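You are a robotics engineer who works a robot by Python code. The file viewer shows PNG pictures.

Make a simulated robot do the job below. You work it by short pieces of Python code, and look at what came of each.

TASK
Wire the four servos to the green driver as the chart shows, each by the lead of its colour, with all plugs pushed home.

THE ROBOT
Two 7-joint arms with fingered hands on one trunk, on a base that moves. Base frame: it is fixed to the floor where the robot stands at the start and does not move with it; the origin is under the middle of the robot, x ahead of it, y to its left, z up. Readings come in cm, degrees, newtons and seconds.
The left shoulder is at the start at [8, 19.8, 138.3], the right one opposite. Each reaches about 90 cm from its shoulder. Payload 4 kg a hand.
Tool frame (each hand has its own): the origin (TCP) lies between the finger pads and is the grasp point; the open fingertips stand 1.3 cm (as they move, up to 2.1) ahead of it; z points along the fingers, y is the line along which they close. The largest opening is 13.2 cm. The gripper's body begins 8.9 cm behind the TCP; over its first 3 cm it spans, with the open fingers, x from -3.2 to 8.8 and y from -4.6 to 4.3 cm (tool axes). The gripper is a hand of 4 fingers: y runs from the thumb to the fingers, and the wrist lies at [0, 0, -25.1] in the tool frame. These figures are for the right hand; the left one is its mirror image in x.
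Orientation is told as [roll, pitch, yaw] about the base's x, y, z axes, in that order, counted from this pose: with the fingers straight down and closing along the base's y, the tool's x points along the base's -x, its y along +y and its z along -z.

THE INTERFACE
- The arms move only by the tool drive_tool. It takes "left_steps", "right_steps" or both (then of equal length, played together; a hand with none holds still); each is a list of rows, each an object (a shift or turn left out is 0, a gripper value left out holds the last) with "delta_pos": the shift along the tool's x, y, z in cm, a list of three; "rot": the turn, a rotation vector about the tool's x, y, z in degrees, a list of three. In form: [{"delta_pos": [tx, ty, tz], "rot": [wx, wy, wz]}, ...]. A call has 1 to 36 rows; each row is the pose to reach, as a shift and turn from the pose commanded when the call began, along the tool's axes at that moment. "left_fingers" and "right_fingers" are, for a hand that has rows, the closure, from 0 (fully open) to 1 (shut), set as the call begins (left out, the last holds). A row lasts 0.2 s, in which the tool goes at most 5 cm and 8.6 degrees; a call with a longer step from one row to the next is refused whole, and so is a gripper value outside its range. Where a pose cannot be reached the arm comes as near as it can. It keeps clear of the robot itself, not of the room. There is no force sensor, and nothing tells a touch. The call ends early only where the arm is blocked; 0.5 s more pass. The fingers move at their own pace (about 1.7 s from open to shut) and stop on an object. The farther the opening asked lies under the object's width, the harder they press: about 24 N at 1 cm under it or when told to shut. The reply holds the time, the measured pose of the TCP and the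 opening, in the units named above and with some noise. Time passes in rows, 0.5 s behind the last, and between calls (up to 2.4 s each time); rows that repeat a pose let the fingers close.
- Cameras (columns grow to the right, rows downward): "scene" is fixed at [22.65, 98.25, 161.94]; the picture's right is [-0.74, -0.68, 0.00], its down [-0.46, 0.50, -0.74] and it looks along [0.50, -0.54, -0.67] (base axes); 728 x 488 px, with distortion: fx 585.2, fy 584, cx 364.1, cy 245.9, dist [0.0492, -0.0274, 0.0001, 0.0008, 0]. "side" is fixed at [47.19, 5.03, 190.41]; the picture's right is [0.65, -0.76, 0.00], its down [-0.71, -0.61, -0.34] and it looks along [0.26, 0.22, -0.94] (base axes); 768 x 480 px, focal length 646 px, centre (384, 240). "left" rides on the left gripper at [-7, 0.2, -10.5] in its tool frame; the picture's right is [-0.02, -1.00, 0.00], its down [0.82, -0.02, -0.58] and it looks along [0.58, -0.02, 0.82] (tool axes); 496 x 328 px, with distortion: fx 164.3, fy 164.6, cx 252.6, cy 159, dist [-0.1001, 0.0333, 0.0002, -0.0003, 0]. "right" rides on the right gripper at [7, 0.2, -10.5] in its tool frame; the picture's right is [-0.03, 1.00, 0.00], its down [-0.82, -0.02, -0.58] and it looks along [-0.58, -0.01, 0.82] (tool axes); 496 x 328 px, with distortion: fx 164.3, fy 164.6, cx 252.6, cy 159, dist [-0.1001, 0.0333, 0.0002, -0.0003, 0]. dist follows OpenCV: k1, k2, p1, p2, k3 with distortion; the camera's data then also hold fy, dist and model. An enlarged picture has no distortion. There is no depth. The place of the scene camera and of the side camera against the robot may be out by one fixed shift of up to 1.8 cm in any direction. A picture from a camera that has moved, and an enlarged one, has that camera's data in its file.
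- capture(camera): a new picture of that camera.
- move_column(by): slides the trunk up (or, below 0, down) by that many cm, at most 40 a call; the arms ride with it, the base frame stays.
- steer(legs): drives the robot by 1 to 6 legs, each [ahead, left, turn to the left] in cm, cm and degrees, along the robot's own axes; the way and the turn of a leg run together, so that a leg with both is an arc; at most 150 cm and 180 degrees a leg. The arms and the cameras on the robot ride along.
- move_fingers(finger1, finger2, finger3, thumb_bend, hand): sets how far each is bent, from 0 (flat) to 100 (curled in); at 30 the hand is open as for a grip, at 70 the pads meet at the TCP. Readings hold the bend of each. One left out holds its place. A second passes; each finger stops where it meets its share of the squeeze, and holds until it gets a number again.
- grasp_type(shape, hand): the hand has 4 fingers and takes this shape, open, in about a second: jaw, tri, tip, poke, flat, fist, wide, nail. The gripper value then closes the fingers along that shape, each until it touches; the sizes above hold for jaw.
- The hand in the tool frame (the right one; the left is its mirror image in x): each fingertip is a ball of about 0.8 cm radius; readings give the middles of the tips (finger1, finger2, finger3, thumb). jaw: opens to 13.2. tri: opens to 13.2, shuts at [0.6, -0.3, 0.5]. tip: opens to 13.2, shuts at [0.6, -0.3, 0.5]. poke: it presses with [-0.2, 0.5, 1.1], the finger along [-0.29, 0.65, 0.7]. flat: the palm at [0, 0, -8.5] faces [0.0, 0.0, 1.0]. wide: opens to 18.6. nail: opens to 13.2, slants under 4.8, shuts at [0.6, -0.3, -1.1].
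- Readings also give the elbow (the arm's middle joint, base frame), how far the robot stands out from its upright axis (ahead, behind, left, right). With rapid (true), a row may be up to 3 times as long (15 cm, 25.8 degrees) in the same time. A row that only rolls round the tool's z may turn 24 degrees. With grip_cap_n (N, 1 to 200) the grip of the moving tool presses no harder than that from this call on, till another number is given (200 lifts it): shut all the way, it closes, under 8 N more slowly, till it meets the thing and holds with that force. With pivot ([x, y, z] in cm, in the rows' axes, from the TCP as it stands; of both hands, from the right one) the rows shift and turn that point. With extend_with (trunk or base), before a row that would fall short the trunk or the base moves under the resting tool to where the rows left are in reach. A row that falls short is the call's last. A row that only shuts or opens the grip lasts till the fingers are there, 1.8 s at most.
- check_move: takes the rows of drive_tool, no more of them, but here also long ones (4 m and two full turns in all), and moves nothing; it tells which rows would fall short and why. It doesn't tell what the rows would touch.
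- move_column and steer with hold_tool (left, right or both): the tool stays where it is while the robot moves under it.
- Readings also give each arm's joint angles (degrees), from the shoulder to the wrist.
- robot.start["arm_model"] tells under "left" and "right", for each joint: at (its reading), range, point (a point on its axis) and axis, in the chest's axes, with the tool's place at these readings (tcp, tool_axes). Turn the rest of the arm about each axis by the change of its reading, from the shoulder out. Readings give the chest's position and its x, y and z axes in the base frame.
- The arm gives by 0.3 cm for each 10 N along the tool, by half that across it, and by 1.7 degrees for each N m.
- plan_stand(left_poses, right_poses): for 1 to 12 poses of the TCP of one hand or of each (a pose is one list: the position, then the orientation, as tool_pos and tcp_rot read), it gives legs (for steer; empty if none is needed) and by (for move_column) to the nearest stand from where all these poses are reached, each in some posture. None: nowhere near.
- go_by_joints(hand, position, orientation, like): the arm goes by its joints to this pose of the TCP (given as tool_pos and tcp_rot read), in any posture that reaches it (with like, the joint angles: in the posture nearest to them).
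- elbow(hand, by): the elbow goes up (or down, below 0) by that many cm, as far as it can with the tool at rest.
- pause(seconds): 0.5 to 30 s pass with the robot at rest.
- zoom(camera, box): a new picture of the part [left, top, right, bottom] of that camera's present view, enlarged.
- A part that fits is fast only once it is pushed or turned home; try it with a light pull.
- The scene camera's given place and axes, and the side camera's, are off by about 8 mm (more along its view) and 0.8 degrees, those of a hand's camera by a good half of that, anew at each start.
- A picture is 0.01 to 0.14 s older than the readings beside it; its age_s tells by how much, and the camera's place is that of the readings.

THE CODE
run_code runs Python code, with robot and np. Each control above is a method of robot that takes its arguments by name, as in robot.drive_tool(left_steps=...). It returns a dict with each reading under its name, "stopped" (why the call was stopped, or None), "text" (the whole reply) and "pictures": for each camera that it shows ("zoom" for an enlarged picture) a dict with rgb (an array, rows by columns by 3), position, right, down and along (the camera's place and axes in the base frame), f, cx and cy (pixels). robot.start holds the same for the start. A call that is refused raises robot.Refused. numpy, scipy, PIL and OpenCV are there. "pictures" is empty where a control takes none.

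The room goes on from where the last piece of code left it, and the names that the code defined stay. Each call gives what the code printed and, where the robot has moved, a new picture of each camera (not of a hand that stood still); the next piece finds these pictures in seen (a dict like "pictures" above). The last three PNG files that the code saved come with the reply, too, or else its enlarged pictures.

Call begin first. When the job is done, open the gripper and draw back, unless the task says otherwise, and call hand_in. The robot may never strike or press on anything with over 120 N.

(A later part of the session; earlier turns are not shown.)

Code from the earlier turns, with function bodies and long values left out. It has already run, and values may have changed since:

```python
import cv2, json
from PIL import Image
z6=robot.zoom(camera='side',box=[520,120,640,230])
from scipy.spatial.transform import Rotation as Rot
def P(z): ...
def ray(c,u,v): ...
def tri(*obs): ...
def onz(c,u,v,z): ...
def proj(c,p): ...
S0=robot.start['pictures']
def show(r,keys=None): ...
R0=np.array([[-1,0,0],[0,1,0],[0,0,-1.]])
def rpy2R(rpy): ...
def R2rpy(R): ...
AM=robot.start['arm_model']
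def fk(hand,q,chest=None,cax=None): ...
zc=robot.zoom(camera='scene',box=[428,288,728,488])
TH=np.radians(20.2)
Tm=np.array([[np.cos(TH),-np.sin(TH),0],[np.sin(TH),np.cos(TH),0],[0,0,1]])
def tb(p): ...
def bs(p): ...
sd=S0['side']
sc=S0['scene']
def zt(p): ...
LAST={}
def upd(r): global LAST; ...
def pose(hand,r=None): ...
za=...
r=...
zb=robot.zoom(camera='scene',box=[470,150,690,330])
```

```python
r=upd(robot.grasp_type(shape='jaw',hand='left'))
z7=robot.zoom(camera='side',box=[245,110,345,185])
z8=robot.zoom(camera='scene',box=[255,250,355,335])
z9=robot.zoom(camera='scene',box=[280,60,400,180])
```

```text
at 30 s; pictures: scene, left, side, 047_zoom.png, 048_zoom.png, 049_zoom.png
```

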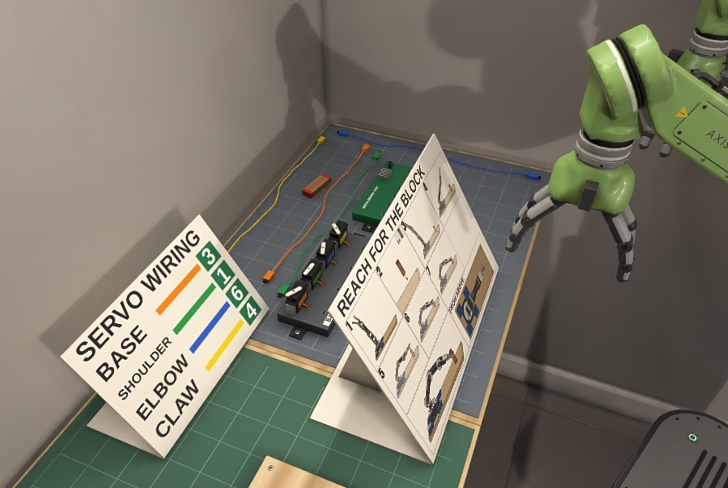

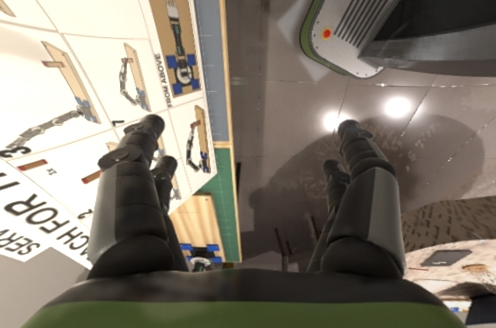

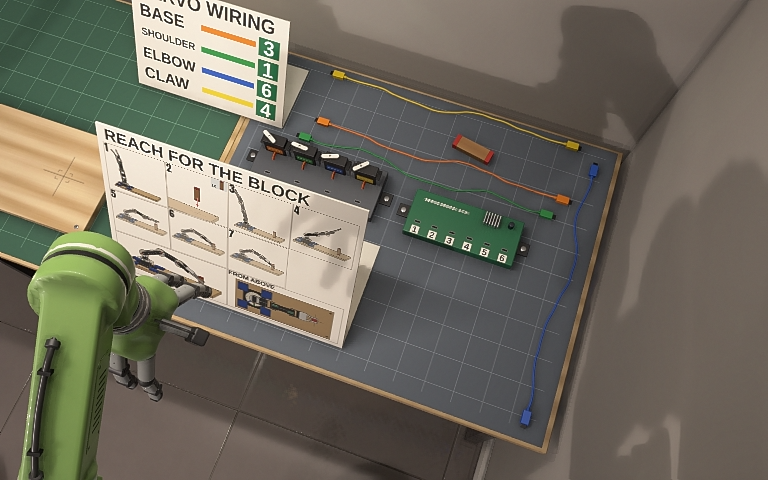

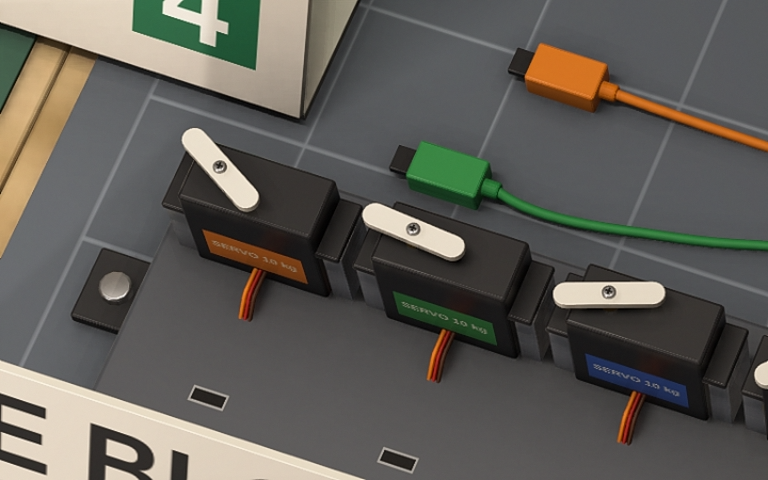

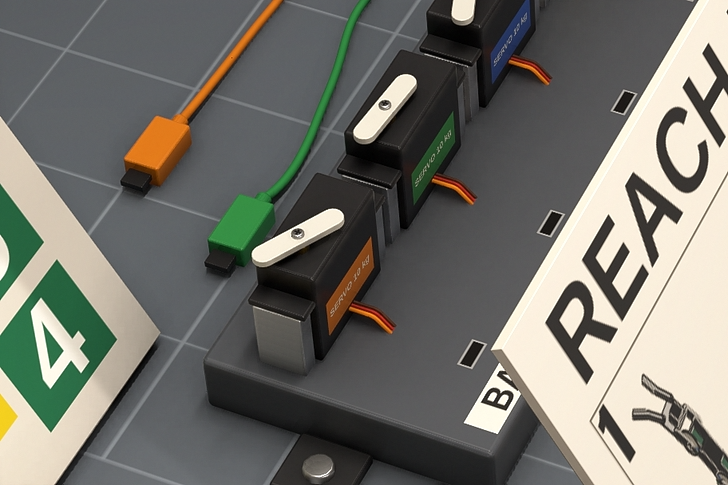

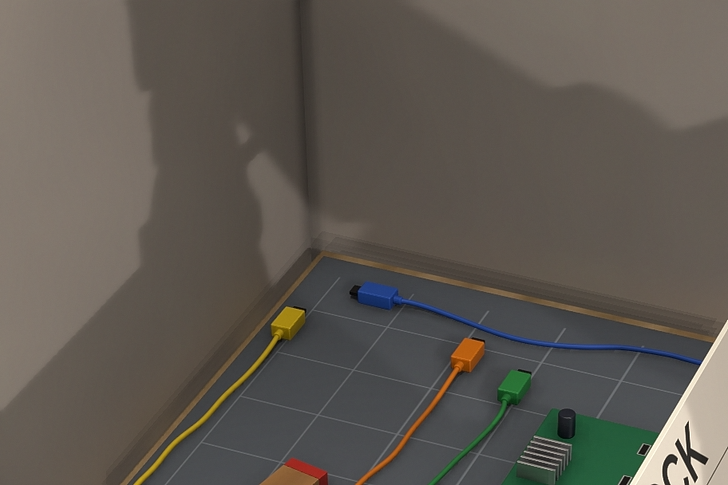

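```python
def T3(*o):
    p,e=tri(*o);return tb(p),e
print('sockA',T3((z7,208,397),(z8,472,354)))
print('sockB',T3((z7,398,460),(z8,551,223)))
print('servoA bottom FL',T3((z7,198,254),(z8,319,360)),'bottom FR',T3((z7,328,296),(z8,379,269)))
print('servoA top FL',T3((z7,180,196),(z8,316,273)),'top FR',T3((z7,314,239),(z8,372,187)),'topBR',T3((z7,337,181),(z8,317,174)))
print('horn',T3((z7,219,166),(z8,297,233)),T3((z7,252,208),(z8,341,213)))
print('wire',T3((z7,244,319),(z8,393,331)),T3((z7,259,270),(z8,352,305)))
print('orange top corners',T3((z7,541,43),(z8,123,160)),T3((z7,528,77),(z8,157,170)),T3((z7,595,99),(z8,189,126)),T3((z7,608,64),(z8,156,116)))
print('orange bottom FL',T3((z7,526,90),(z8,159,187)))
print('tongue',T3((z7,518,47),(z8,121,180)),T3((z7,508,69),(z8,143,186)))
print('grid',T3((z7,150,97),(z8,90,455)) , T3((z7,493,126),(z8,140,233)))
# room corner
def plane(c,u1,v1,u2,v2):
    o,d1=ray(c,u1,v1);_,d2=ray(c,u2,v2);n=np.cross(d1,d2);return o,n/np.linalg.norm(n)
o1,n1=plane(z6,605,135,710,0);o2,n2=plane(z9,302,0,313,230)
for z in [85,100]:
    xy=np.linalg.solve(np.array([n1[:2],n2[:2]]),[n1@o1-n1[2]*z,n2@o2-n2[2]*z]);print('corner',tb([*xy,z]))
```

```text
sockA (array([86.78, 25.65, 86.04]), [0.06, 0.06])
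sockB (array([86.79, 19.89, 86.11]), [0.05, 0.05])
servoA bottom FL (array([90.8 , 27.71, 86.14]), [0.12, 0.12]) bottom FR (array([90.82, 23.72, 86.15]), [0.09, 0.09])
servoA top FL (array([90.69, 27.51, 89.82]), [0.11, 0.11]) top FR (array([90.83, 23.6 , 89.62]), [0.12, 0.12]) topBR (array([92.66, 23.72, 89.6 ]), [0.08, 0.08])
horn (array([91.69, 26.69, 90.31]), [0.11, 0.11]) (array([90.9 , 25.38, 90.18]), [0.14, 0.14])
wire (array([89.38, 25.7 , 85.99]), [0.07, 0.07]) (array([90.7 , 25.71, 86.6 ]), [0.09, 0.09])
orange top corners (array([101.15,  21.59,  84.87]), [0.12, 0.12]) (array([99.97, 21.52, 84.83]), [0.1, 0.1]) (array([99.95, 19.41, 84.88]), [0.1, 0.1]) (array([101.13,  19.47,  84.94]), [0.11, 0.11])
orange bottom FL (array([99.9 , 21.63, 84.16]), [0.11, 0.11])
tongue (array([100.89,  22.23,  84.67]), [0.11, 0.11]) (array([100.09,  22.22,  84.7 ]), [0.11, 0.11])
grid (array([96.25, 32.02, 83.87]), [0.33, 0.33]) (array([99.73, 22.64, 82.69]), [0.6, 0.6])
corner [114.43 -34.69  85.  ]
corner [114.5  -34.83 100.  ]
at 30 s; pictures: none, as the robot has not moved
```

```python
def rows_for(hand,wps,step=3.0,astep=7.0,tip=None,start=None):
    """wps: list of (pos,R) in base frame; pos is that of the tool point 'tip' (tool frame)."""
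    p0,Ra=start if start is not None else pose(hand)
    tip=np.zeros(3) if tip is None else np.array(tip,float)
    rows=[];pc=p0+Ra@tip;Rc=Ra
    for p,R in wps:
        p=pc if p is None else np.array(p,float);R=Rc if R is None else R
        rv=Rot.from_matrix(Rc.T@R).as_rotvec()
        dist=np.linalg.norm(p-pc)+np.linalg.norm(rv)*np.linalg.norm(tip)
        n=max(1,int(np.ceil(dist/step)),int(np.ceil(np.degrees(np.linalg.norm(rv))/astep)))
        for i in range(1,n+1):
            s=i/n;Ri=Rc@Rot.from_rotvec(rv*s).as_matrix();pi=pc+(p-pc)*s-Ri@tip
            rows.append({'delta_pos':[float(x) for x in Ra.T@(pi-p0)],'rot':[float(x) for x in np.degrees(Rot.from_matrix(Ra.T@Ri).as_rotvec())]})
        pc,Rc=p,R
    return rows
def rebase(rows,base):
    pb=np.array(base['delta_pos']);Rb=Rot.from_rotvec(base['rot'],degrees=True)
    return [{'delta_pos':[float(x) for x in Rb.inv().apply(np.array(w['delta_pos'])-pb)],'rot':[float(x) for x in (Rb.inv()*Rot.from_rotvec(w['rot'],degrees=True)).as_rotvec(degrees=True)]} for w in rows]
def play(hand,rows,**kw):
    while rows:
        part,rest=rows[:36],rows[36:]
        r=upd(robot.drive_tool(**{hand+'_steps':part},**kw))
        if r['stopped']: return r
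        rows=rebase(rest,part[-1]) if rest else []
        kw={}
    return r
def go(hand,wps,step=3.0,astep=7.0,tip=None,hold=0,**kw):
    rows=rows_for(hand,wps,step,astep,tip)
    return play(hand,rows+[rows[-1]]*hold,**kw)
def unit(v): v=np.array(v,float);return v/np.linalg.norm(v)
def Rxz(x,z):
    z=unit(z);x=np.array(x,float);x=unit(x-z*(x@z));return np.array([x,np.cross(z,x),z]).T
p,R=pose('left')
tocam=unit(sc['position']-p)
zt_=unit(np.array([0,0,-1.])+tocam*tocam[2])
Rn=Rxz(tocam,zt_)
print(R2rpy(Rn))
r=go('left',[(p,Rn)],left_fingers=0.88);show(r)
print(r['left_fingertips'],r['left_bend'])
p,R=pose('left');c=proj(sc,p+R@[0,0,-4]);print(c)
box=[int(c[0]-60),int(c[1]-50),int(c[0]+60),int(c[1]+50)]
zj=robot.zoom(camera='scene',box=box);rj=dict(r)
r=upd(robot.grasp_type(shape='nail',hand='left'))
r=upd(robot.drive_tool(left_steps=[{}],left_fingers=0.88))
r=upd(robot.pause(seconds=1))
print(r['left_fingertips'],r['left_bend'])
zn=robot.zoom(camera='scene',box=box);rn=dict(r)
```

```text
[ -0.    41.44 -73.03]
time 32.1 | stopped None | left_tool_pos [41.25, 37.17, 105.57] | left_tcp_rot [0.1, 41.5, -72.8] | left_opening 3.54 | right_tool_pos [45.09, -8.8, 101.69] | right_tcp_rot [-0.1, 0.1, 0.0] | right_opening 13.18 | 
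[[-1.79, 2.21, 0.59], [1.84, 2.03, 0.46], [1.74, -2.14, 0.52], [-1.75, -3.16, 0.47]] [61.0, 62.0, 62.0, 56.0]
[575.64 238.81]
[[-1.82, 1.59, -1.08], [1.91, 1.63, -1.08], [1.8, -1.55, -1.1], [-1.79, -1.62, -1.08]] [71.0, 71.0, 71.0, 55.0]
at 37 s; pictures: scene, left, side, 052_zoom.png, 056_zoom.png
```

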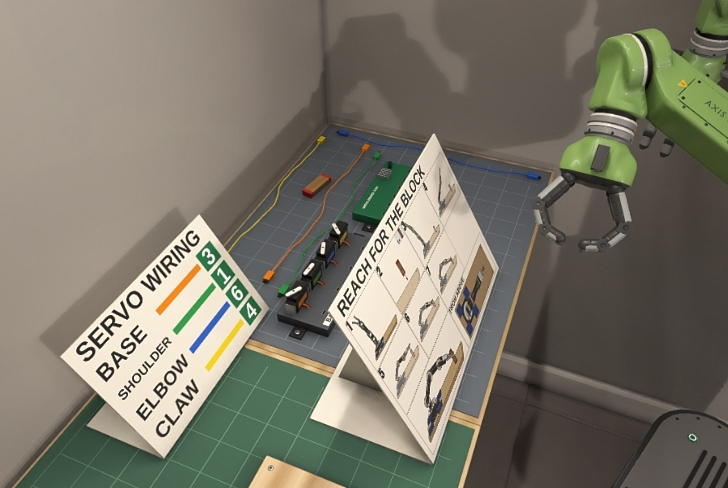

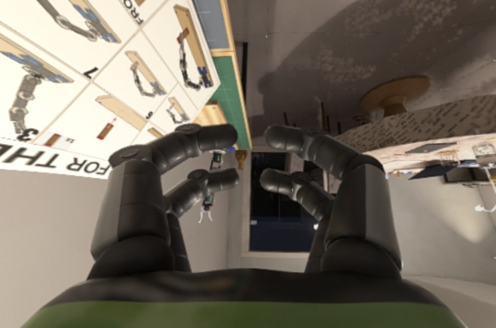

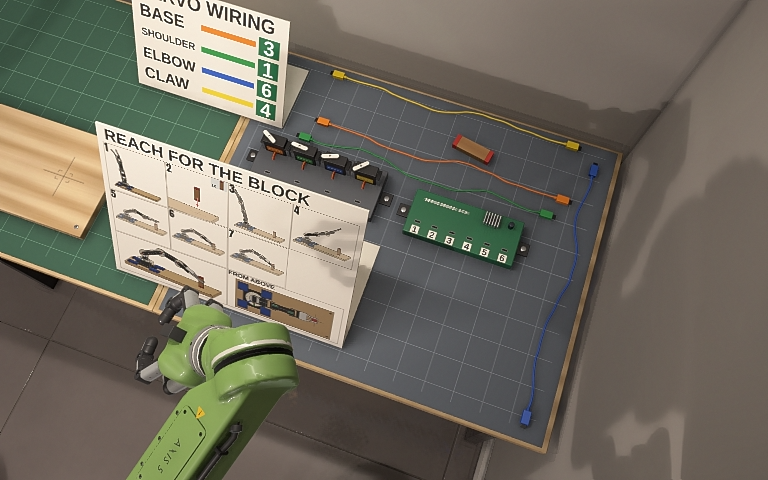

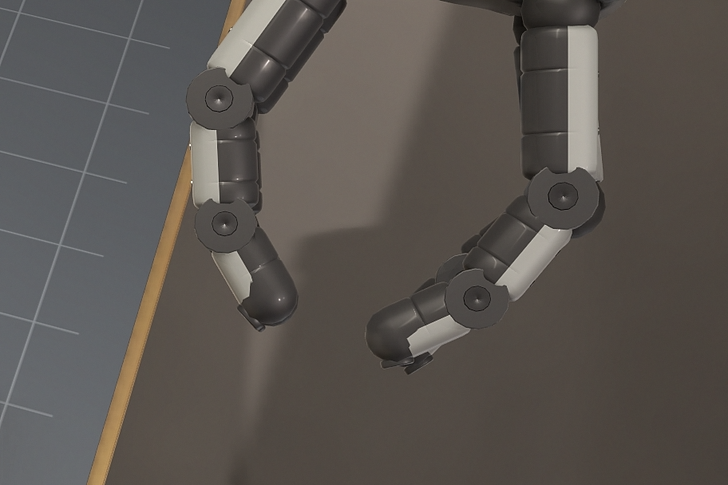

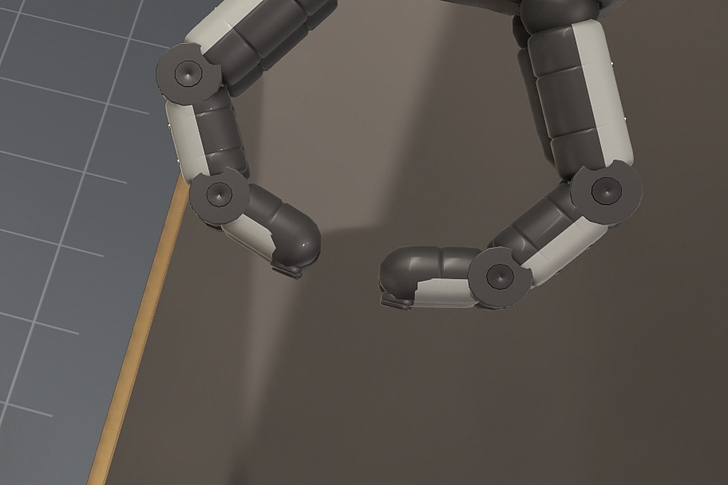

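```python
def zoomat(cam,p,w=None):
    c0=S0[cam] if cam in ('side','scene') else robot.capture(camera=cam)['pictures'][cam]
    H,W=c0['rgb'].shape[:2]
    w=w or W/6;h=w*H/W
    u,v=proj(c0,p)
    l=min(max(0,u-w/2),W-w);t=min(max(0,v-h/2),H-h)
    return P(robot.zoom(camera=cam,box=[int(round(l)),int(round(t)),int(round(l+w)),int(round(t+h))]))
def crop(c,p,half=80,k=4):
    """digital crop around 3D point p (or pixel), returns camera dict"""
    c=P(c);u,v=proj(c,p) if len(p)==3 else p
    l=int(round(u-half));t=int(round(v-half))
    M=np.array([[k,0,-l*k+(k-1)/2],[0,k,-t*k+(k-1)/2]],float)
    im=cv2.warpAffine(c['rgb'],M,(int(2*half*k),int(2*half*k)),flags=cv2.INTER_CUBIC)
    d=dict(c);d['rgb']=im;d['f']=c['f']*k
    if 'fy' in c:d['fy']=c['fy']*k
    d['cx']=(c['cx']-l)*k+(k-1)/2;d['cy']=(c['cy']-t)*k+(k-1)/2
    return d
def save(name,*ims,gamma=1.0):
    ims=[(i['rgb'] if isinstance(i,dict) else i) for i in ims]
    H=max(i.shape[0] for i in ims)
    im=np.hstack([np.pad(i,((0,H-i.shape[0]),(0,0),(0,0))) for i in ims])
    if gamma!=1: im=(255*(im/255.)**gamma).astype(np.uint8)
    Image.fromarray(im).save(name+'.png')
pO=bs([100.55,20.5,84.5])
a1=zoomat('side',pO);a2=zoomat('scene',pO)
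c1=crop(a1,pO,60,6);c2=crop(a2,pO,60,6)
save('a',c1,c2,gamma=0.7)
pB=bs([62.1,-29.7,84.8])
b1=zoomat('side',pB);b2=zoomat('scene',pB)
d1=crop(b1,pB,60,6);d2=crop(b2,pB,60,6)
save('b',d1,d2,gamma=0.7)
```

```text
at 37 s; pictures: a.png, b.png
```

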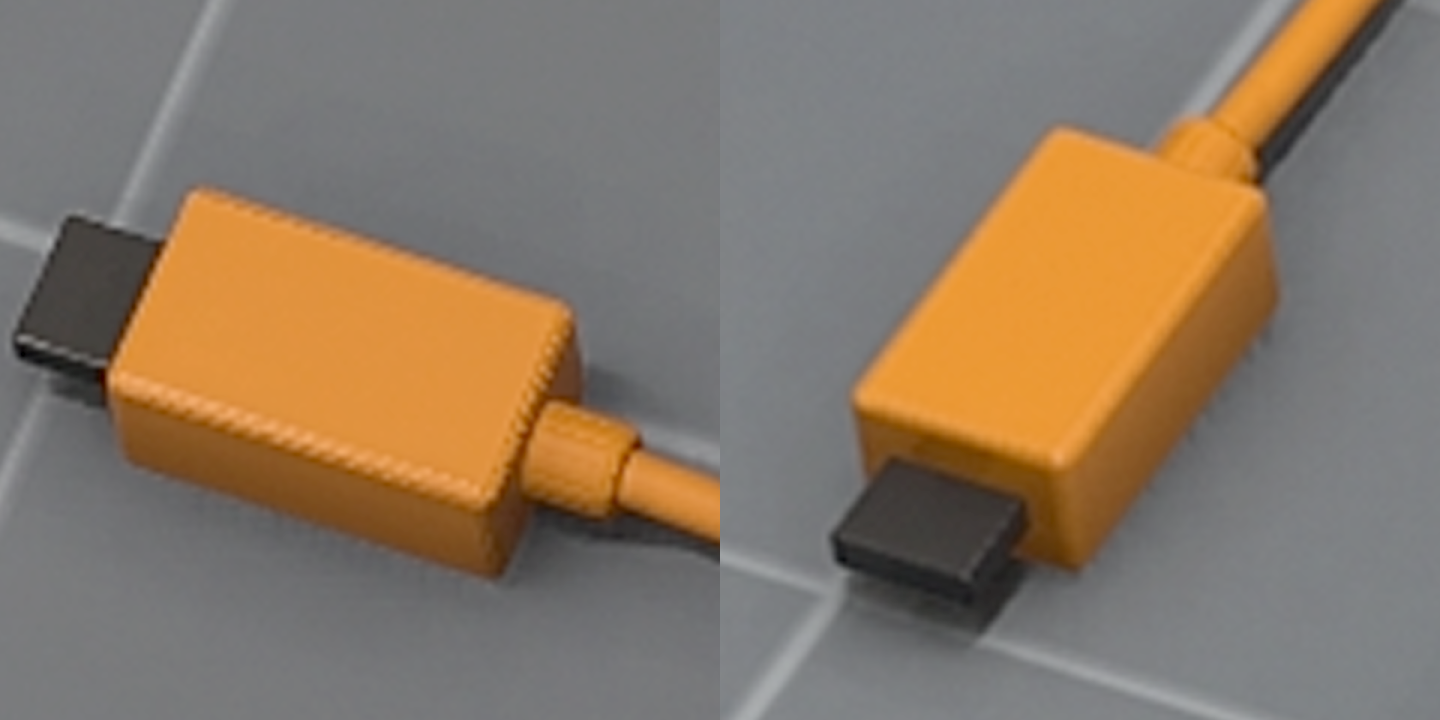

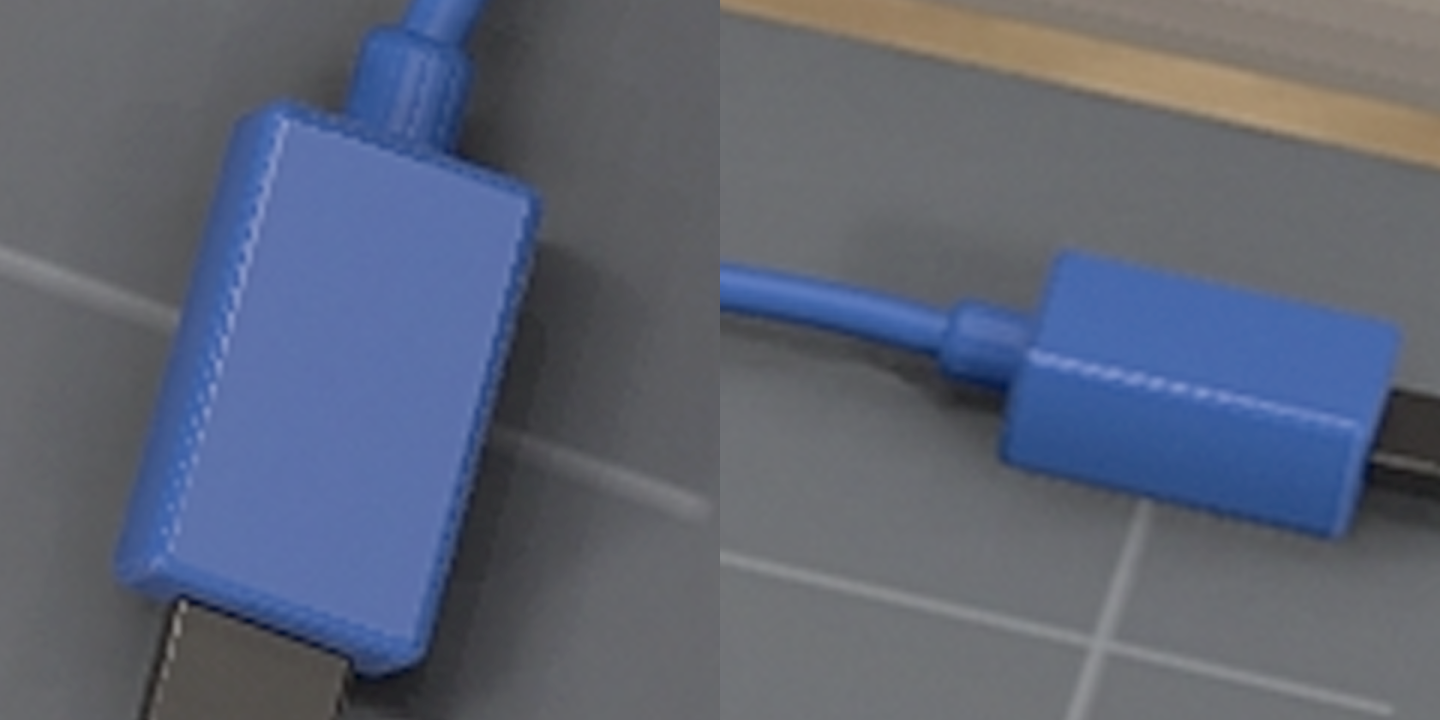

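```python
from scipy.optimize import least_squares
def res(x):
    c=x[:3];R=Tm@Rot.from_rotvec(x[3:6]).as_matrix()@np.array([[0,1,0],[-1,0,0],[0,0,1.]]).T
    L,W,H,tl,tw,th=x[6:12]
    B=lambda i,j,k:c+R@[i*L/2,j*W/2,k*H/2]
    Tg=lambda i,j,k:c+R@[L/2+i*tl,j*tw/2,k*th/2]
    o1=[(B(1,-1,1),193,182),(B(1,1,1),106,382),(B(-1,1,1),488,512),(B(-1,-1,1),577,303),(B(1,1,-1),120,462),(B(-1,1,-1),500,582),(Tg(1,-1,1),70,213),(Tg(1,1,1),13,342),(Tg(1,1,-1),17,363)]
    o2=[(B(1,-1,1),850,405),(B(1,1,1),1064,470),(B(-1,1,1),1267,192),(B(-1,-1,1),1057,122),(B(1,1,-1),1078,577),(B(-1,1,-1),1283,300),(Tg(1,-1,1),830,540),(Tg(1,1,1),965,580),(Tg(1,1,-1),968,608),(Tg(0,1,1),1025,500),(Tg(0,-1,1),888,458)]
    return np.concatenate([proj(c1,p)-[u,v] for p,u,v in o1]+[proj(c2,p)+x[12:14]-[u-720,v] for p,u,v in o2]+[x[12:14]*0.01])
s=least_squares(res,np.r_[pO,0,0,0,2.2,1.3,.9,.6,.8,.3,0,0])
print(tb(s.x[:3]),np.degrees(s.x[3:6]),s.x[6:],np.abs(s.fun).max())
```

```text
[101.07  20.92  83.2 ] [-0.31 -0.9   0.1 ] [   2.17    1.27    0.81    0.64    0.8     0.2    83.28 -215.  ] 4.138072524694508
at 37 s; pictures: none, as the robot has not moved
```

```python
def skel(hand,r=None):
    r=r or LAST
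    return fk(hand,r[hand+'_joint angles'],np.array(r['chest position']),r['chest axes'])
def overlay(c,pts,rad=None,col=(255,0,0),lines=True):
    c=P(c);im=c['rgb'].copy();uv=[proj(c,p) for p in pts]
    for i,q in enumerate(uv):
        cv2.circle(im,tuple(int(round(x)) for x in q),2,col,-1)
        if rad is not None and rad[i]>0:
            d=(pts[i]-c['position'])@c['along'];cv2.circle(im,tuple(int(round(x)) for x in q),int(rad[i]*c['f']/d),col,1)
        if i and lines: cv2.line(im,tuple(int(round(x)) for x in uv[i-1]),tuple(int(round(x)) for x in q),col,1)
    d=dict(c);d['rgb']=im;return d
t,R,pts=skel('left');print(LAST['left_joint angles'])
L=list(pts[2:])+[t-R[:,2]*10,t]
t0,R0_,pts0=skel('left',robot.start)
L0=list(pts0[2:])+[t0-R0_[:,2]*10,t0]
save('a',overlay(seen['scene'],L,[5,5,5,5,4,4,0]),overlay(seen['side'],L,[5,5,5,5,4,4,0]))
save('b',overlay(S0['scene'],L0,[5,5,5,5,4,4,0]),overlay(S0['side'],L0,[5,5,5,5,4,4,0]))
```

```text
[2.2, -25.0, 77.8, 59.3, 22.1, -156.4, 63.0]
at 37 s; pictures: a.png, b.png
```

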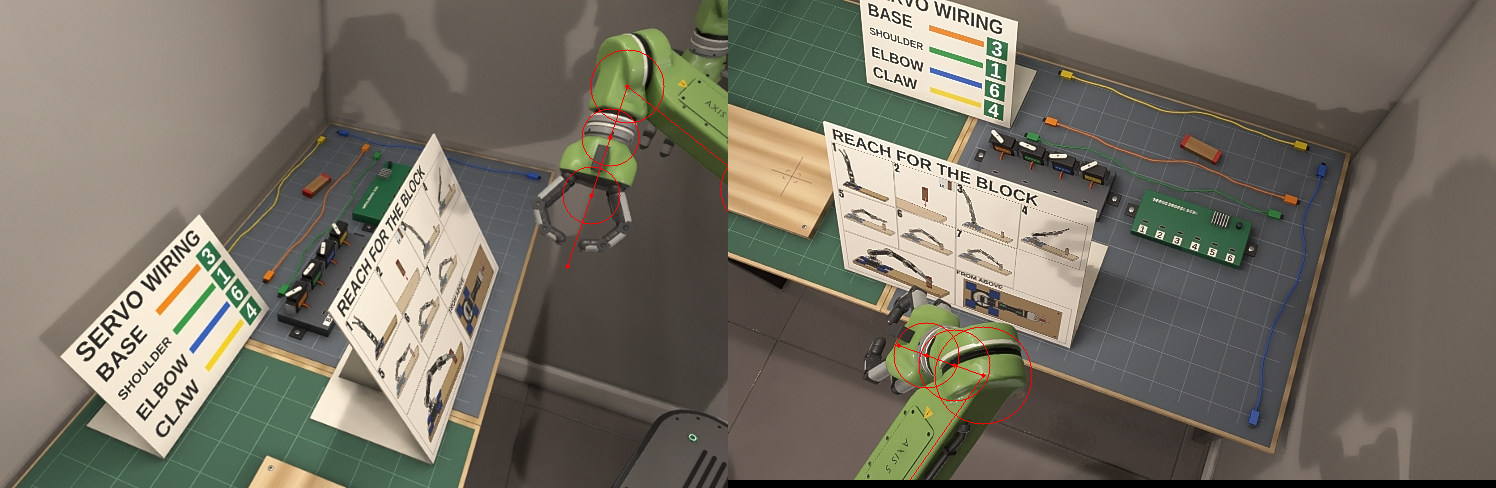

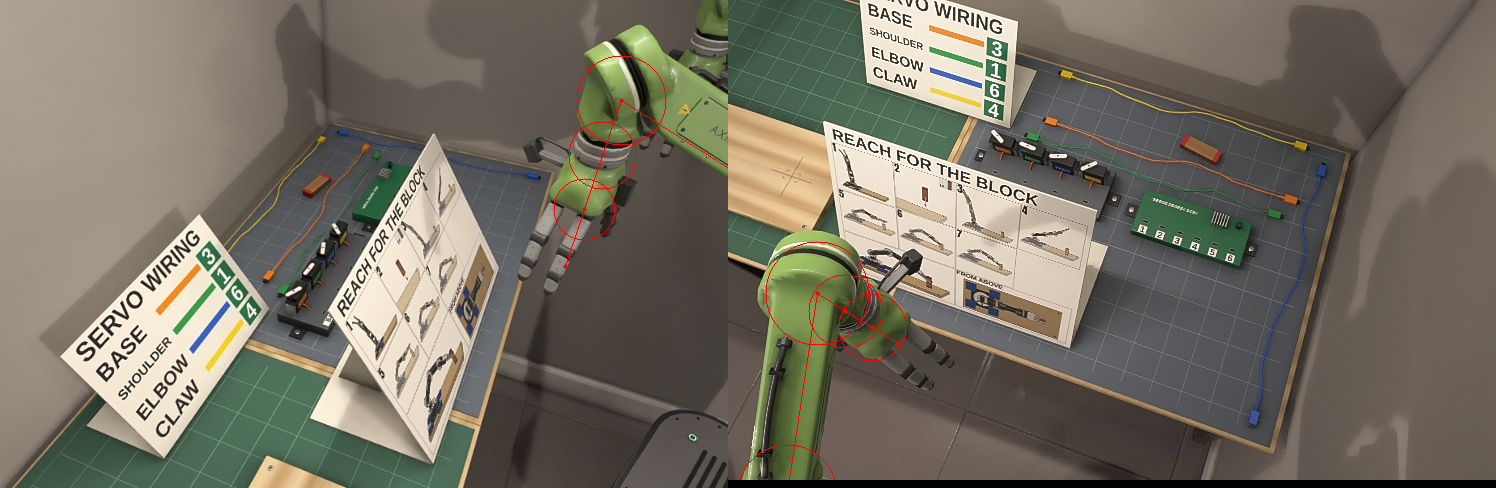

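```python
def stand(a,b,h=0,z=143):
    Rb=Rot.from_euler('z',20.2+h,degrees=True).as_matrix()
    return bs([a,b,z]),Rb.T
def ik(hand,p,R,st,q0,w=0.01,pref=None):
    lo,hi=np.array(AM[hand]['range']).T
    q0=np.clip(np.array(q0,float),lo+1e-3,hi-1e-3)
    def f(q):
        t,Rq,pts=fk(hand,q,*st)
        e=[t-p,20*Rot.from_matrix(Rq@R.T).as_rotvec(),w*0.1*(q-q0)]
        if pref: e.append([0.01*(pts[3][2]-170)])
        return np.concatenate(e)
    s=least_squares(f,q0,bounds=(lo,hi),xtol=1e-6,ftol=1e-6)
    return s.x,float(np.linalg.norm(s.fun[:6]))
A_,B_,U_=Tm[:,0],Tm[:,1],Tm[:,2]
def Rcam(hand,cam,z):
    """tool orientation with the camera side toward cam and fingers along z (table axes)"""
    c=bs(cam);return Rxz(c if hand=='right' else -c,bs(z))
SIGN=[np.array([76.7,1.9,110.0]),np.array([76.7,43.7,110.0])]
def signdist(p):
    p=tb(p);o=np.array([62,0,84.3]);d=np.array([14.7,0,25.7]);Ls=np.linalg.norm(d);d=d/Ls
    s=np.clip((p-o)@d,0,Ls);q=o+d*s;q[1]=np.clip(p[1],1.9,43.7);return np.linalg.norm(p-q)
def chartdist(p):
    p=tb(p);o=np.array([96.5,0,84.]);d=np.array([10.6,0,18.5]);Ls=np.linalg.norm(d);d=d/Ls
    s=np.clip((p-o)@d,0,Ls);q=o+d*s;q[1]=np.clip(p[1],27.2,57.5);return np.linalg.norm(p-q)
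def balls(hand,q,st):
    t,R,pts=fk(hand,q,*st);out=[]
    for i,j,rad in [(1,2,6),(2,3,5.5),(3,4,5),(4,5,4.5)]:
        for s in np.linspace(0,1,8): out.append((pts[i]*(1-s)+pts[j]*s,rad,'arm%d'%i))
    out.append((pts[5],5.5,'wrist'))
    m=AM[hand]
    # housing of joint 6
    ax6=np.cross([0,0,0],[0,0,1])
    for z in [-22,-19,-16]: out.append((t+R@[0,0,z],4.2,'flange'))
    sx=1 if hand=='right' else -1
    for z in [-13,-10.5]:
        for x in [-1.6,1.6]:
            for y in [-2.7,2.7]: out.append((t+R@[x,y,z],2.0,'palm'))
    out.append((t+R@[sx*7.3,0,-11],2.2,'cam'))
    for x in [-1.8,1.8]:
        for y in [-4.8,4.8]: out.append((t+R@[x,y,-4.2],1.0,'knuckle'))
    return out
def clear(hand,q,st):
    bl=balls(hand,q,st);o={}
    for nm,f in dict(sign=signdist,chart=chartdist,back=lambda p:114.4-tb(p)[0],right=lambda p:tb(p)[1]+34.7).items():
        d,w=min((f(p)-rad,w) for p,rad,w in bl);o[nm]=(round(float(d),1),w)
    return o
qL=[0,40,0,20,70,-140,60]
for a in [23,25,27,29,32]:
  for b in [0]:
    st=stand(a,b)
    for sb in [25.7,8.5]:
        R=Rcam('left',[0,-1,0],[0,0,-1]);p=bs([86.8,sb-1.8,88.3])
        q,e=ik('left',p,R,st,qL,pref=True)
        print(a,b,sb,q.round(0),round(e,2),clear('left',q,st))
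```

```text
23 0 25.7 [  4.  48.  18.   2.  23. -80.  19.] 0.01 {'sign': (2.5, 'arm4'), 'chart': (7.6, 'knuckle'), 'back': (21.8, 'knuckle'), 'right': (48.4, 'arm1')}
23 0 8.5 [-13.  65. -12.  13.  22. -78.  35.] 0.05 {'sign': (2.8, 'arm4'), 'chart': (19.5, 'knuckle'), 'back': (21.8, 'knuckle'), 'right': (31.9, 'cam')}
25 0 25.7 [  4.  34.  35.   2.  25. -85.  20.] 0.0 {'sign': (2.0, 'arm4'), 'chart': (7.6, 'knuckle'), 'back': (21.8, 'knuckle'), 'right': (48.4, 'arm1')}
25 0 8.5 [-14.  43.  25.   2.  24. -82.  37.] 0.01 {'sign': (2.4, 'arm4'), 'chart': (19.5, 'knuckle'), 'back': (21.8, 'knuckle'), 'right': (31.9, 'cam')}
27 0 25.7 [  5.  25.  46.   2.  25. -87.  21.] 0.0 {'sign': (1.7, 'arm4'), 'chart': (7.6, 'knuckle'), 'back': (21.8, 'knuckle'), 'right': (48.4, 'arm1')}
27 0 8.5 [-14.  31.  39.   2.  25. -85.  39.] 0.0 {'sign': (2.0, 'arm4'), 'chart': (19.5, 'knuckle'), 'back': (21.8, 'knuckle'), 'right': (31.9, 'cam')}
29 0 25.7 [  5.  16.  56.   2.  26. -88.  21.] 0.0 {'sign': (1.6, 'arm4'), 'chart': (7.6, 'knuckle'), 'back': (21.8, 'knuckle'), 'right': (48.4, 'arm1')}
29 0 8.5 [-15.  22.  49.   2.  26. -87.  40.] 0.0 {'sign': (1.7, 'arm4'), 'chart': (19.5, 'knuckle'), 'back': (21.8, 'knuckle'), 'right': (31.9, 'cam')}
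32 0 25.7 [  5.   5.  68.   2.  26. -89.  21.] 0.0 {'sign': (1.4, 'arm4'), 'chart': (7.6, 'knuckle'), 'back': (21.8, 'knuckle'), 'right': (48.4, 'arm1')}
32 0 8.5 [-15.  11.  62.   2.  26. -89.  42.] 0.0 {'sign': (1.6, 'arm4'), 'chart': (19.5, 'knuckle'), 'back': (21.8, 'knuckle'), 'right': (31.9, 'cam')}
at 37 s; pictures: none, as the robot has not moved
```

```python
def interp(p0,R0_,p1,R1,n):
    rv=Rot.from_matrix(R0_.T@R1).as_rotvec()
    return [(p0+(p1-p0)*s,R0_@Rot.from_rotvec(rv*s).as_matrix()) for s in np.linspace(0,1,n+1)[1:]]
def simpath(hand,wps,st,q0,n=5,pref=True,verbose=True):
    q,e=ik(hand,*wps[0],st,q0,pref=pref)
    if verbose: print('  ',q.round(0),round(e,2),min(clear(hand,q,st).items(),key=lambda x:x[1][0]))
    for (pa,Ra),(pb,Rb) in zip(wps[:-1],wps[1:]):
        em=0;cm=('',(99,''))
        for p,R in interp(pa,Ra,pb,Rb,n):
            q,e=ik(hand,p,R,st,q,pref=pref);em=max(em,e)
            cm=min([cm]+list(clear(hand,q,st).items()),key=lambda x:x[1][0])
        if verbose: print('  ',q.round(0),round(em,2),cm)
    return q
st=stand(40,0)
def tv(el,az=0): 
    el,az=np.radians([el,az]);return np.array([np.cos(el)*np.cos(az),np.cos(el)*np.sin(az),-np.sin(el)])
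DN=np.array([0,0,-1.])
for br in [1,-1]:
    print('branch',br)
    t=tv(55)
    print(' left as A')
    simpath('left',[(bs([100.5,22.3,84.2]),Rcam('left',[0,-1,0],DN)),(bs([97,15,100]),Rcam('left',[0,-1,0],DN)),(bs([92,5,102]),Rcam('left',[-1,0,0],[0,-.5,-1])),(bs([90,-9,112]),Rcam('left',-t,[0,-1,0]))],st,[0,20,50,5,-25*br,90*br,155 if br>0 else 20])
    print(' left as B')
    simpath('left',[(bs([93,9,108]),Rcam('left',[0,0,1],t)),(bs([90,15,102]),Rcam('left',[1,0,0],DN)),(bs([86.8,25,95]),Rcam('left',[0,1,0],DN)),(bs([86.8,27.5,88.3]),Rcam('left',[0,1,0],DN))],st,[0,20,50,5,-25*br,90*br,-115*br])
    print(' right as A')
    simpath('right',[(bs([100,-27.8,84.2]),Rcam('right',[0,1,0],DN)),(bs([97,-20,100]),Rcam('right',[0,1,0],DN)),(bs([92,-5,102]),Rcam('right',[-1,0,0],[0,.5,-1])),(bs([93,9,108]),Rcam('right',-t,[0,1,0]))],st,[0,20,50,5,25*br,-90*br,-155 if br>0 else -20])
```

```text
branch 1
 left as A
   [  3.  36.  28.   2. 158.  78. 155.] 0.0 ('chart', (1.3, 'palm'))
   [ -5.   7.  80.   2. 145. 108. 151.] 0.0 ('chart', (3.0, 'palm'))
   [ -4.  -9.  69.  42. 164. 123.  57.] 0.02 ('sign', (6.0, 'cam'))
   [ -9.  37. -12.  99. 164. 164. 100.] 15.77 ('sign', (0.5, 'arm3'))
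 left as B
   [-19. -48.  95.  60. 143.  88. -97.] 0.0 ('sign', (8.6, 'palm'))
   [  -6.  -19.   95.   21.  139.  121. -125.] 0.0 ('sign', (8.8, 'palm'))
   [  8. -28.  95.  20. 146. 106. -41.] 0.0 ('sign', (5.7, 'palm'))
   [ 11. -20.  91.   2. 154.  88. -37.] 0.01 ('sign', (1.7, 'arm4'))
 right as A
   [   6.   64.  -26.    2. -164.   17. -172.] 18.47 ('right', (4.5, 'wrist'))
   [   4.   80.  -26.    2. -164.   58. -172.] 24.42 ('back', (1.2, 'cam'))
   [ -19.   43.  -26.    2. -164.  -93. -172.] 32.86 ('back', (1.1, 'knuckle'))
   [  -9.   58.  -26.    2. -164. -164.  -12.] 31.87 ('sign', (5.7, 'knuckle'))
branch -1
 left as A
   [  3.  36.  28.   2.  22. -77.  19.] 0.0 ('chart', (1.3, 'palm'))
   [  -5.    7.   80.    2.   35. -108.   40.] 0.0 ('chart', (3.0, 'palm'))
   [  -4.  -11.   95.    5.   60. -106.  -53.] 0.01 ('sign', (6.0, 'cam'))
   [  -5.  -10.   80.    2.  124. -103.  -20.] 0.0 ('sign', (1.3, 'arm4'))
 left as B
   [-19. -48.  95.  60.  15. -88. 135.] 0.0 ('sign', (8.6, 'palm'))
   [  -6.  -19.   95.   21.   41. -121.  138.] 0.0 ('sign', (8.8, 'palm'))
   [ 19. -34.  95.  22.  40. -92. 172.] 7.77 ('sign', (2.8, 'flange'))
   [ 19. -26.  95.   2.  32. -79. 172.] 7.12 ('sign', (-0.3, 'arm4'))
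 right as A
   [  9.  36.  27.   2.  22. -77.  13.] 0.0 ('right', (1.4, 'wrist'))
   [   0.    6.   81.    2.   35. -108.   35.] 0.0 ('right', (3.0, 'wrist'))
   [  -5.  -11.   95.    5.   60. -106.  -53.] 0.01 ('right', (8.6, 'arm1'))
   [  -5.    5.   60.    2.  124. -103.  -25.] 0.0 ('right', (8.8, 'arm1'))
at 37 s; pictures: none, as the robot has not moved
```

```python
st=stand(40,2)
t=tv(65,180)
print(' right as A')
simpath('right',[(bs([100,-27.8,84.2]),Rcam('right',[0,1,0],DN)),(bs([97,-20,100]),Rcam('right',[0,1,0],DN)),(bs([97,-5,100]),Rcam('right',[1,.5,.3],[0,.6,-1])),(bs([94,9,100]),Rcam('right',-t,[0,1,0]))],st,[0,20,50,5,25,-90,20])
print(' left as B')
simpath('left',[(bs([93,9,101]),Rcam('left',[0,0,1],t)),(bs([90,15,100]),Rcam('left',[-1,0,0],DN)),(bs([86.8,25,95]),Rcam('left',[0,1,0],DN)),(bs([86.8,27.5,88.3]),Rcam('left',[0,1,0],DN))],st,[0,20,50,5,25,-90,-70])
print(' left as A')
simpath('left',[(bs([100.5,22.3,84.2]),Rcam('left',[0,-1,0],DN)),(bs([97,15,100]),Rcam('left',[0,-1,0],DN)),(bs([97,5,100]),Rcam('left',[1,-.5,.3],[0,-.6,-1])),(bs([96,-9,108]),Rcam('left',-t,[0,-1,0]))],st,[0,20,50,5,25,-90,20])
print(' right as B')
simpath('right',[(bs([95,-9,109]),Rcam('right',[0,0,1],t)),(bs([90,-10,100]),Rcam('right',[-1,0,0],DN)),(bs([86.8,-10,95]),Rcam('right',[0,-1,0],DN)),(bs([86.8,-20,88.3]),Rcam('right',[0,-1,0],DN))],st,[0,20,50,5,25,-90,-70])
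```

```text
right as A
   [ 11.  38.  25.   2.  22. -77.  11.] 0.01 ('right', (1.4, 'wrist'))
   [   3.    6.   81.    2.   35. -108.   32.] 0.0 ('right', (3.0, 'wrist'))
   [   0.    7.   76.    2.   63. -104.   89.] 0.0 ('back', (8.9, 'cam'))
   [  -2.   30.   22.    2.  125. -107.   23.] 0.0 ('right', (9.4, 'wrist'))
 left as B
   [ -13.   37.   44.    2.   58. -138.  -24.] 0.0 ('back', (5.3, 'wrist'))
   [  -9.  -18.   95.   16.   38. -115.  -43.] 0.01 ('sign', (3.9, 'cam'))
   [   5.  -29.   95.   21.   34. -106. -151.] 0.0 ('sign', (3.5, 'cam'))
   [   8.  -21.   92.    2.   26.  -88. -163.] 0.01 ('sign', (1.7, 'arm4'))
 left as A
   [  1.  35.  28.   2.  22. -78.  21.] 0.0 ('chart', (1.3, 'palm'))
   [  -8.    8.   79.    2.   35. -108.   42.] 0.0 ('chart', (3.0, 'palm'))
   [  -4.    7.   75.    2.   62. -100.   92.] 0.0 ('sign', (8.4, 'arm3'))
   [  -7.   18.   47.    2.  124. -101.   33.] 0.0 ('sign', (1.1, 'arm3'))
 right as B
   [  -9.   41.   49.    2.   75. -160.  -10.] 0.0 ('back', (3.3, 'wrist'))
   [ -11.  -17.   95.   15.   38. -114.  -42.] 0.01 ('back', (6.3, 'wrist'))
   [ -11.  -26.   95.   18.   33. -106. -135.] 0.01 ('right', (9.4, 'arm1'))
   [   3.  -22.   93.    2.   26.  -87. -158.] 0.01 ('right', (5.2, 'cam'))
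at 37 s; pictures: none, as the robot has not moved
```

```python
def cur_st(r=None):
    r=r or LAST;return np.array(r['chest position']),np.array(r['chest axes'])
def qof(hand): return np.array(LAST[hand+'_joint angles'])
def jcheck(hand,qs):
    q0=qof(hand);st=cur_st()
    for q1 in qs:
        q1=np.array(q1,float);cm=('',(99,''));zs=[]
        for s in np.linspace(0,1,9):
            q=q0+(q1-q0)*s;cm=min([cm]+list(clear(hand,q,st).items()),key=lambda x:x[1][0]);zs.append(tb(fk(hand,q,*st)[0]))
        print(q1,cm,zs[4],zs[-1]);q0=q1
def jgo(hand,q):
    t,R,_=fk(hand,q,*cur_st())
    r=upd(robot.go_by_joints(hand=hand,position=[float(x) for x in t],orientation=[float(x) for x in R2rpy(R)],like=[float(x) for x in q]))
    print(hand,r[hand+'_joint angles'],tb(r[hand+'_tool_pos']))
    return r
r=upd(robot.move_column(by=4.6));print(r['chest position'],r['trunk travel left (down, up)'])
jcheck('right',[[0,-20,75,55,100,90,30],[0,-20,75,50,80,30,20],[0,-20,75,50,60,-30,10],[0,-20,75,50,40,-90,0]])
```

```text
[0.25, 0.05, 142.78] [-84.0, 0.0]
[  0. -20.  75.  55. 100.  90.  30.] ('right', (-22.3, 'knuckle')) [ 40.27 -43.05 108.09] [ 41.66 -57.23 115.88]
[  0. -20.  75.  50.  80.  30.  20.] ('right', (-22.7, 'knuckle')) [ 47.56 -58.66 125.57] [ 55.27 -53.11 131.01]
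[  0. -20.  75.  50.  60. -30.  10.] ('right', (-20.1, 'knuckle')) [ 61.46 -43.7  131.23] [ 63.8  -35.3  124.11]
[  0. -20.  75.  50.  40. -90.   0.] ('right', (-6.5, 'knuckle')) [ 60.65 -31.74 113.07] [ 52.08 -34.22 103.5 ]
at 38 s; pictures: scene, right, left, side
```

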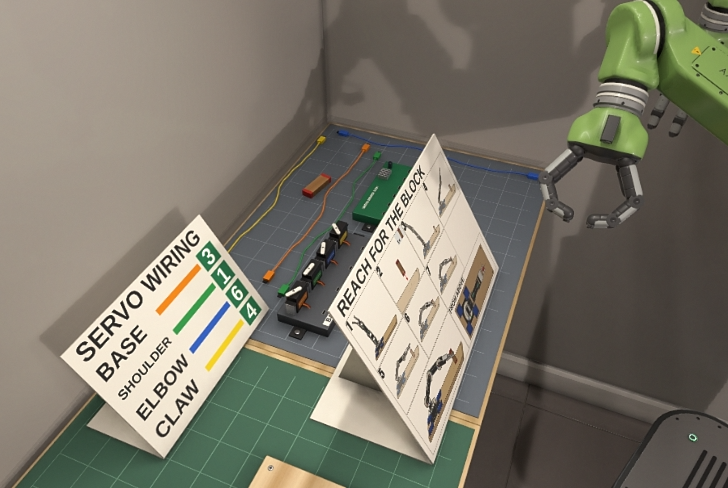

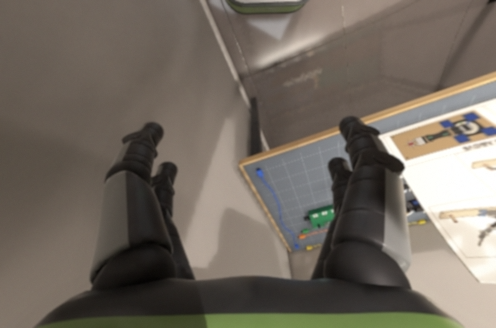

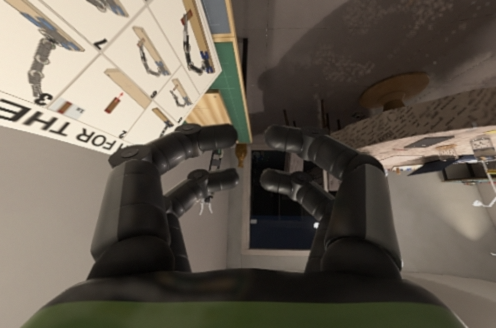

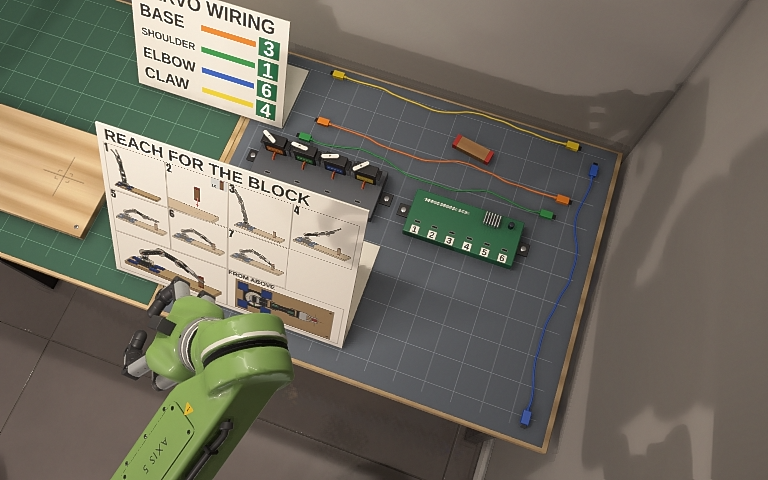

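```python
print('stool',tb(onz(S0['left'],187,222,0)),'rug',tb(onz(S0['left'],230,255,0)))
def base_tb(r=None):
    r=r or LAST;x,y,h=r['robot x, y, heading'];p=tb([x,y,0]);return np.array([p[0],p[1],h-20.2])
def base_to(a,b,h=0,**kw):
    x,y,hd=LAST['robot x, y, heading'];d=bs([a,b,0])[:2]-[x,y];c,s=np.cos(np.radians(hd)),np.sin(np.radians(hd))
    dh=20.2+h-hd
    legs=[]
    if np.hypot(*d)>0.3: legs.append([float(c*d[0]+s*d[1]),float(-s*d[0]+c*d[1]),0])
    if abs(dh)>1: legs.append([0,0,float(dh)])
    r=upd(robot.steer(legs=legs,**kw));print('base',base_tb(),r['stands out']);return r
r=base_to(0,12,0)
r=base_to(0,30,0)
print(r['text'])
jcheck('right',[[0,-20,75,55,100,90,30],[0,-20,75,50,80,30,20],[0,-20,75,50,60,-30,10],[0,-20,75,50,40,-90,0]])
```

```text
stool [-82.7  151.66   0.  ] rug [-180.33  136.68    0.  ]
base [-0.16 12.23  0.2 ] [52.6, 27.5, 40.0, 28.1]
base [ 0.63 30.51 -0.3 ] [52.6, 27.5, 40.2, 28.0]
time: 43.0
left_tool_pos: [16.08, 78.02, 109.63]
left_tcp_rot: [0.0, 41.2, -53.0]
left_opening: 1.58
left_shape: nail
left_bend: [71.0, 71.0, 71.0, 55.0]
left_fingertips: [[-1.82, 1.59, -1.08], [1.91, 1.63, -1.08], [1.8, -1.55, -1.1], [-1.79, -1.62, -1.08]]
left_joint angles: [2.2, -25.5, 79.0, 58.5, 22.1, -156.5, 63.1]
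left_elbow: [-1.56, 53.15, 120.74]
right_tool_pos: [35.15, 35.96, 105.88]
right_tcp_rot: [-0.1, 0.1, 19.9]
right_opening: 13.18
right_shape: jaw
right_bend: [30.0, 30.0, 30.0, 30.0]
right_fingertips: [[1.84, 7.41, 0.48], [-1.86, 7.44, 0.47], [-1.82, -7.4, 0.55], [1.84, -7.4, 0.54]]
right_joint angles: [-16.5, -20.3, 73.9, 64.4, 106.2, 163.4, 32.7]
right_elbow: [12.11, 18.85, 120.1]
trunk travel left (down, up): [-83.7, 0.3]
robot x, y, heading: [-9.94, 28.85, 19.9]
stands out: [52.6, 27.5, 40.2, 28.0]
chest position: [-10.03, 29.12, 142.7]
chest axes: [[0.9402, 0.3406, -0.0018], [-0.3406, 0.9402, -0.0019], [0.001, 0.0024, 1.0]]
[  0. -20.  75.  55. 100.  90.  30.] ('sign', (17.6, 'knuckle')) [ 52.94   3.94 108.11] [ 59.05  -8.91 115.87]
[  0. -20.  75.  50.  80.  30.  20.] ('sign', (17.9, 'knuckle')) [ 65.09  -8.24 125.56] [ 70.45  -0.39 130.99]
[  0. -20.  75.  50.  60. -30.  10.] ('sign', (12.5, 'knuckle')) [ 73.06  10.57 131.19] [ 72.41  19.26 124.06]
[  0. -20.  75.  50.  40. -90.   0.] ('sign', (10.0, 'knuckle')) [ 68.23  21.51 113.02] [ 61.02  16.25 103.45]
at 43 s; pictures: scene, right, left, side
```

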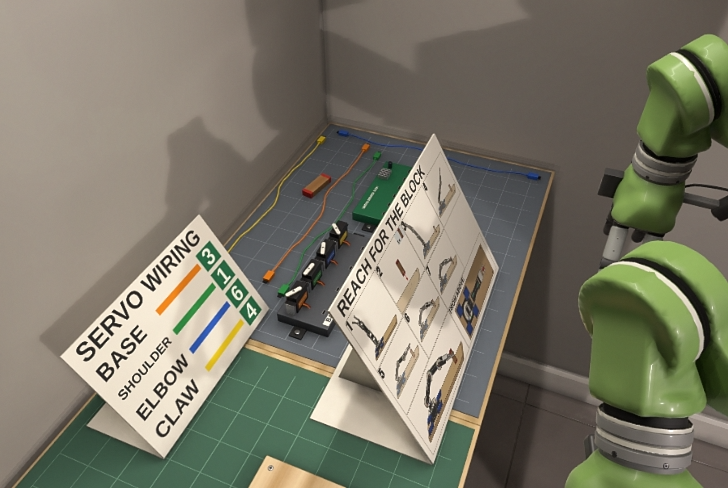

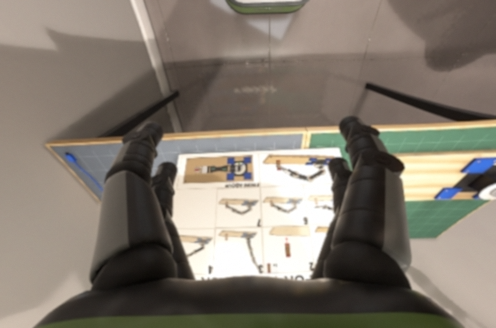

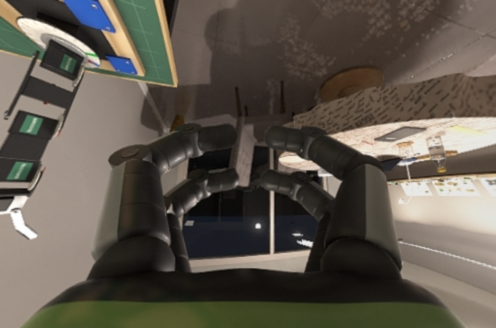

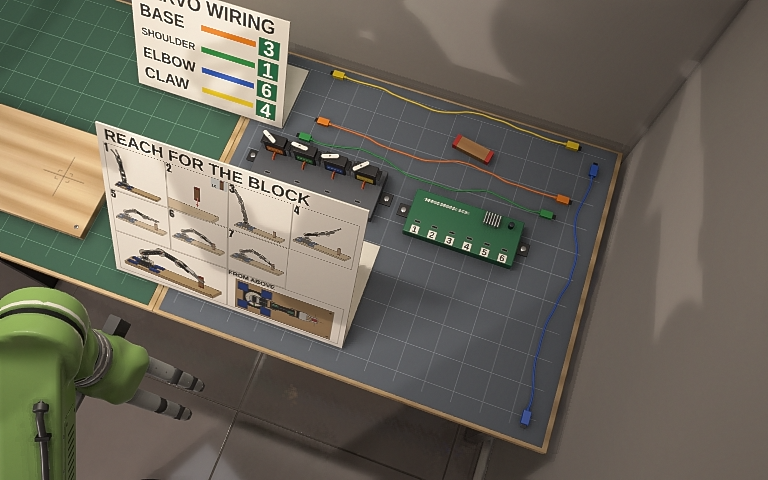

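```python
for q in [[0,-20,75,55,100,90,30],[0,-20,75,50,80,30,20],[0,-20,75,50,60,-30,10],[0,-25,80,50,35,-100,0]]:
    r=jgo('right',q)
    if r['stopped']:break
print(r['text'])
```

```text
right [-0.3, -18.6, 69.8, 60.0, 99.6, 91.1, 28.6] [ 59.08  -8.88 115.78]
right [0.0, -20.2, 75.4, 50.4, 81.5, 30.2, 18.2] [ 70.53  -0.72 131.82]
right [0.2, -21.5, 79.1, 47.2, 60.7, -29.7, 9.1] [ 72.63  18.97 124.74]
right [0.3, -26.7, 84.7, 46.7, 35.2, -99.6, -0.6] [ 56.83  12.21 102.05]
time: 51.4
left_tool_pos: [16.17, 77.82, 109.69]
left_tcp_rot: [0.0, 41.4, -53.0]
left_opening: 1.58
left_shape: nail
left_bend: [71.0, 71.0, 71.0, 55.0]
left_fingertips: [[-1.82, 1.59, -1.08], [1.91, 1.63, -1.08], [1.8, -1.55, -1.1], [-1.79, -1.62, -1.08]]
left_joint angles: [2.2, -26.0, 81.3, 57.1, 22.6, -157.2, 63.4]
left_elbow: [-1.7, 53.33, 120.3]
right_tool_pos: [49.12, 31.08, 102.05]
right_tcp_rot: [20.9, -7.1, -40.1]
right_opening: 13.19
right_shape: jaw
right_bend: [30.0, 30.0, 30.0, 30.0]
right_fingertips: [[1.84, 7.41, 0.48], [-1.86, 7.44, 0.47], [-1.82, -7.4, 0.55], [1.84, -7.4, 0.54]]
right_joint angles: [0.3, -26.7, 84.7, 46.7, 35.2, -99.6, -0.6]
right_elbow: [12.22, 15.82, 120.93]
trunk travel left (down, up): [-83.8, 0.2]
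robot x, y, heading: [-9.93, 28.84, 19.9]
stands out: [64.8, 27.5, 40.0, 27.5]
chest position: [-9.94, 28.85, 141.99]
chest axes: [[0.9403, 0.3404, -0.0019], [-0.3404, 0.9403, -0.0001], [0.0017, 0.0007, 1.0]]
at 51 s; pictures: scene, right, side
```

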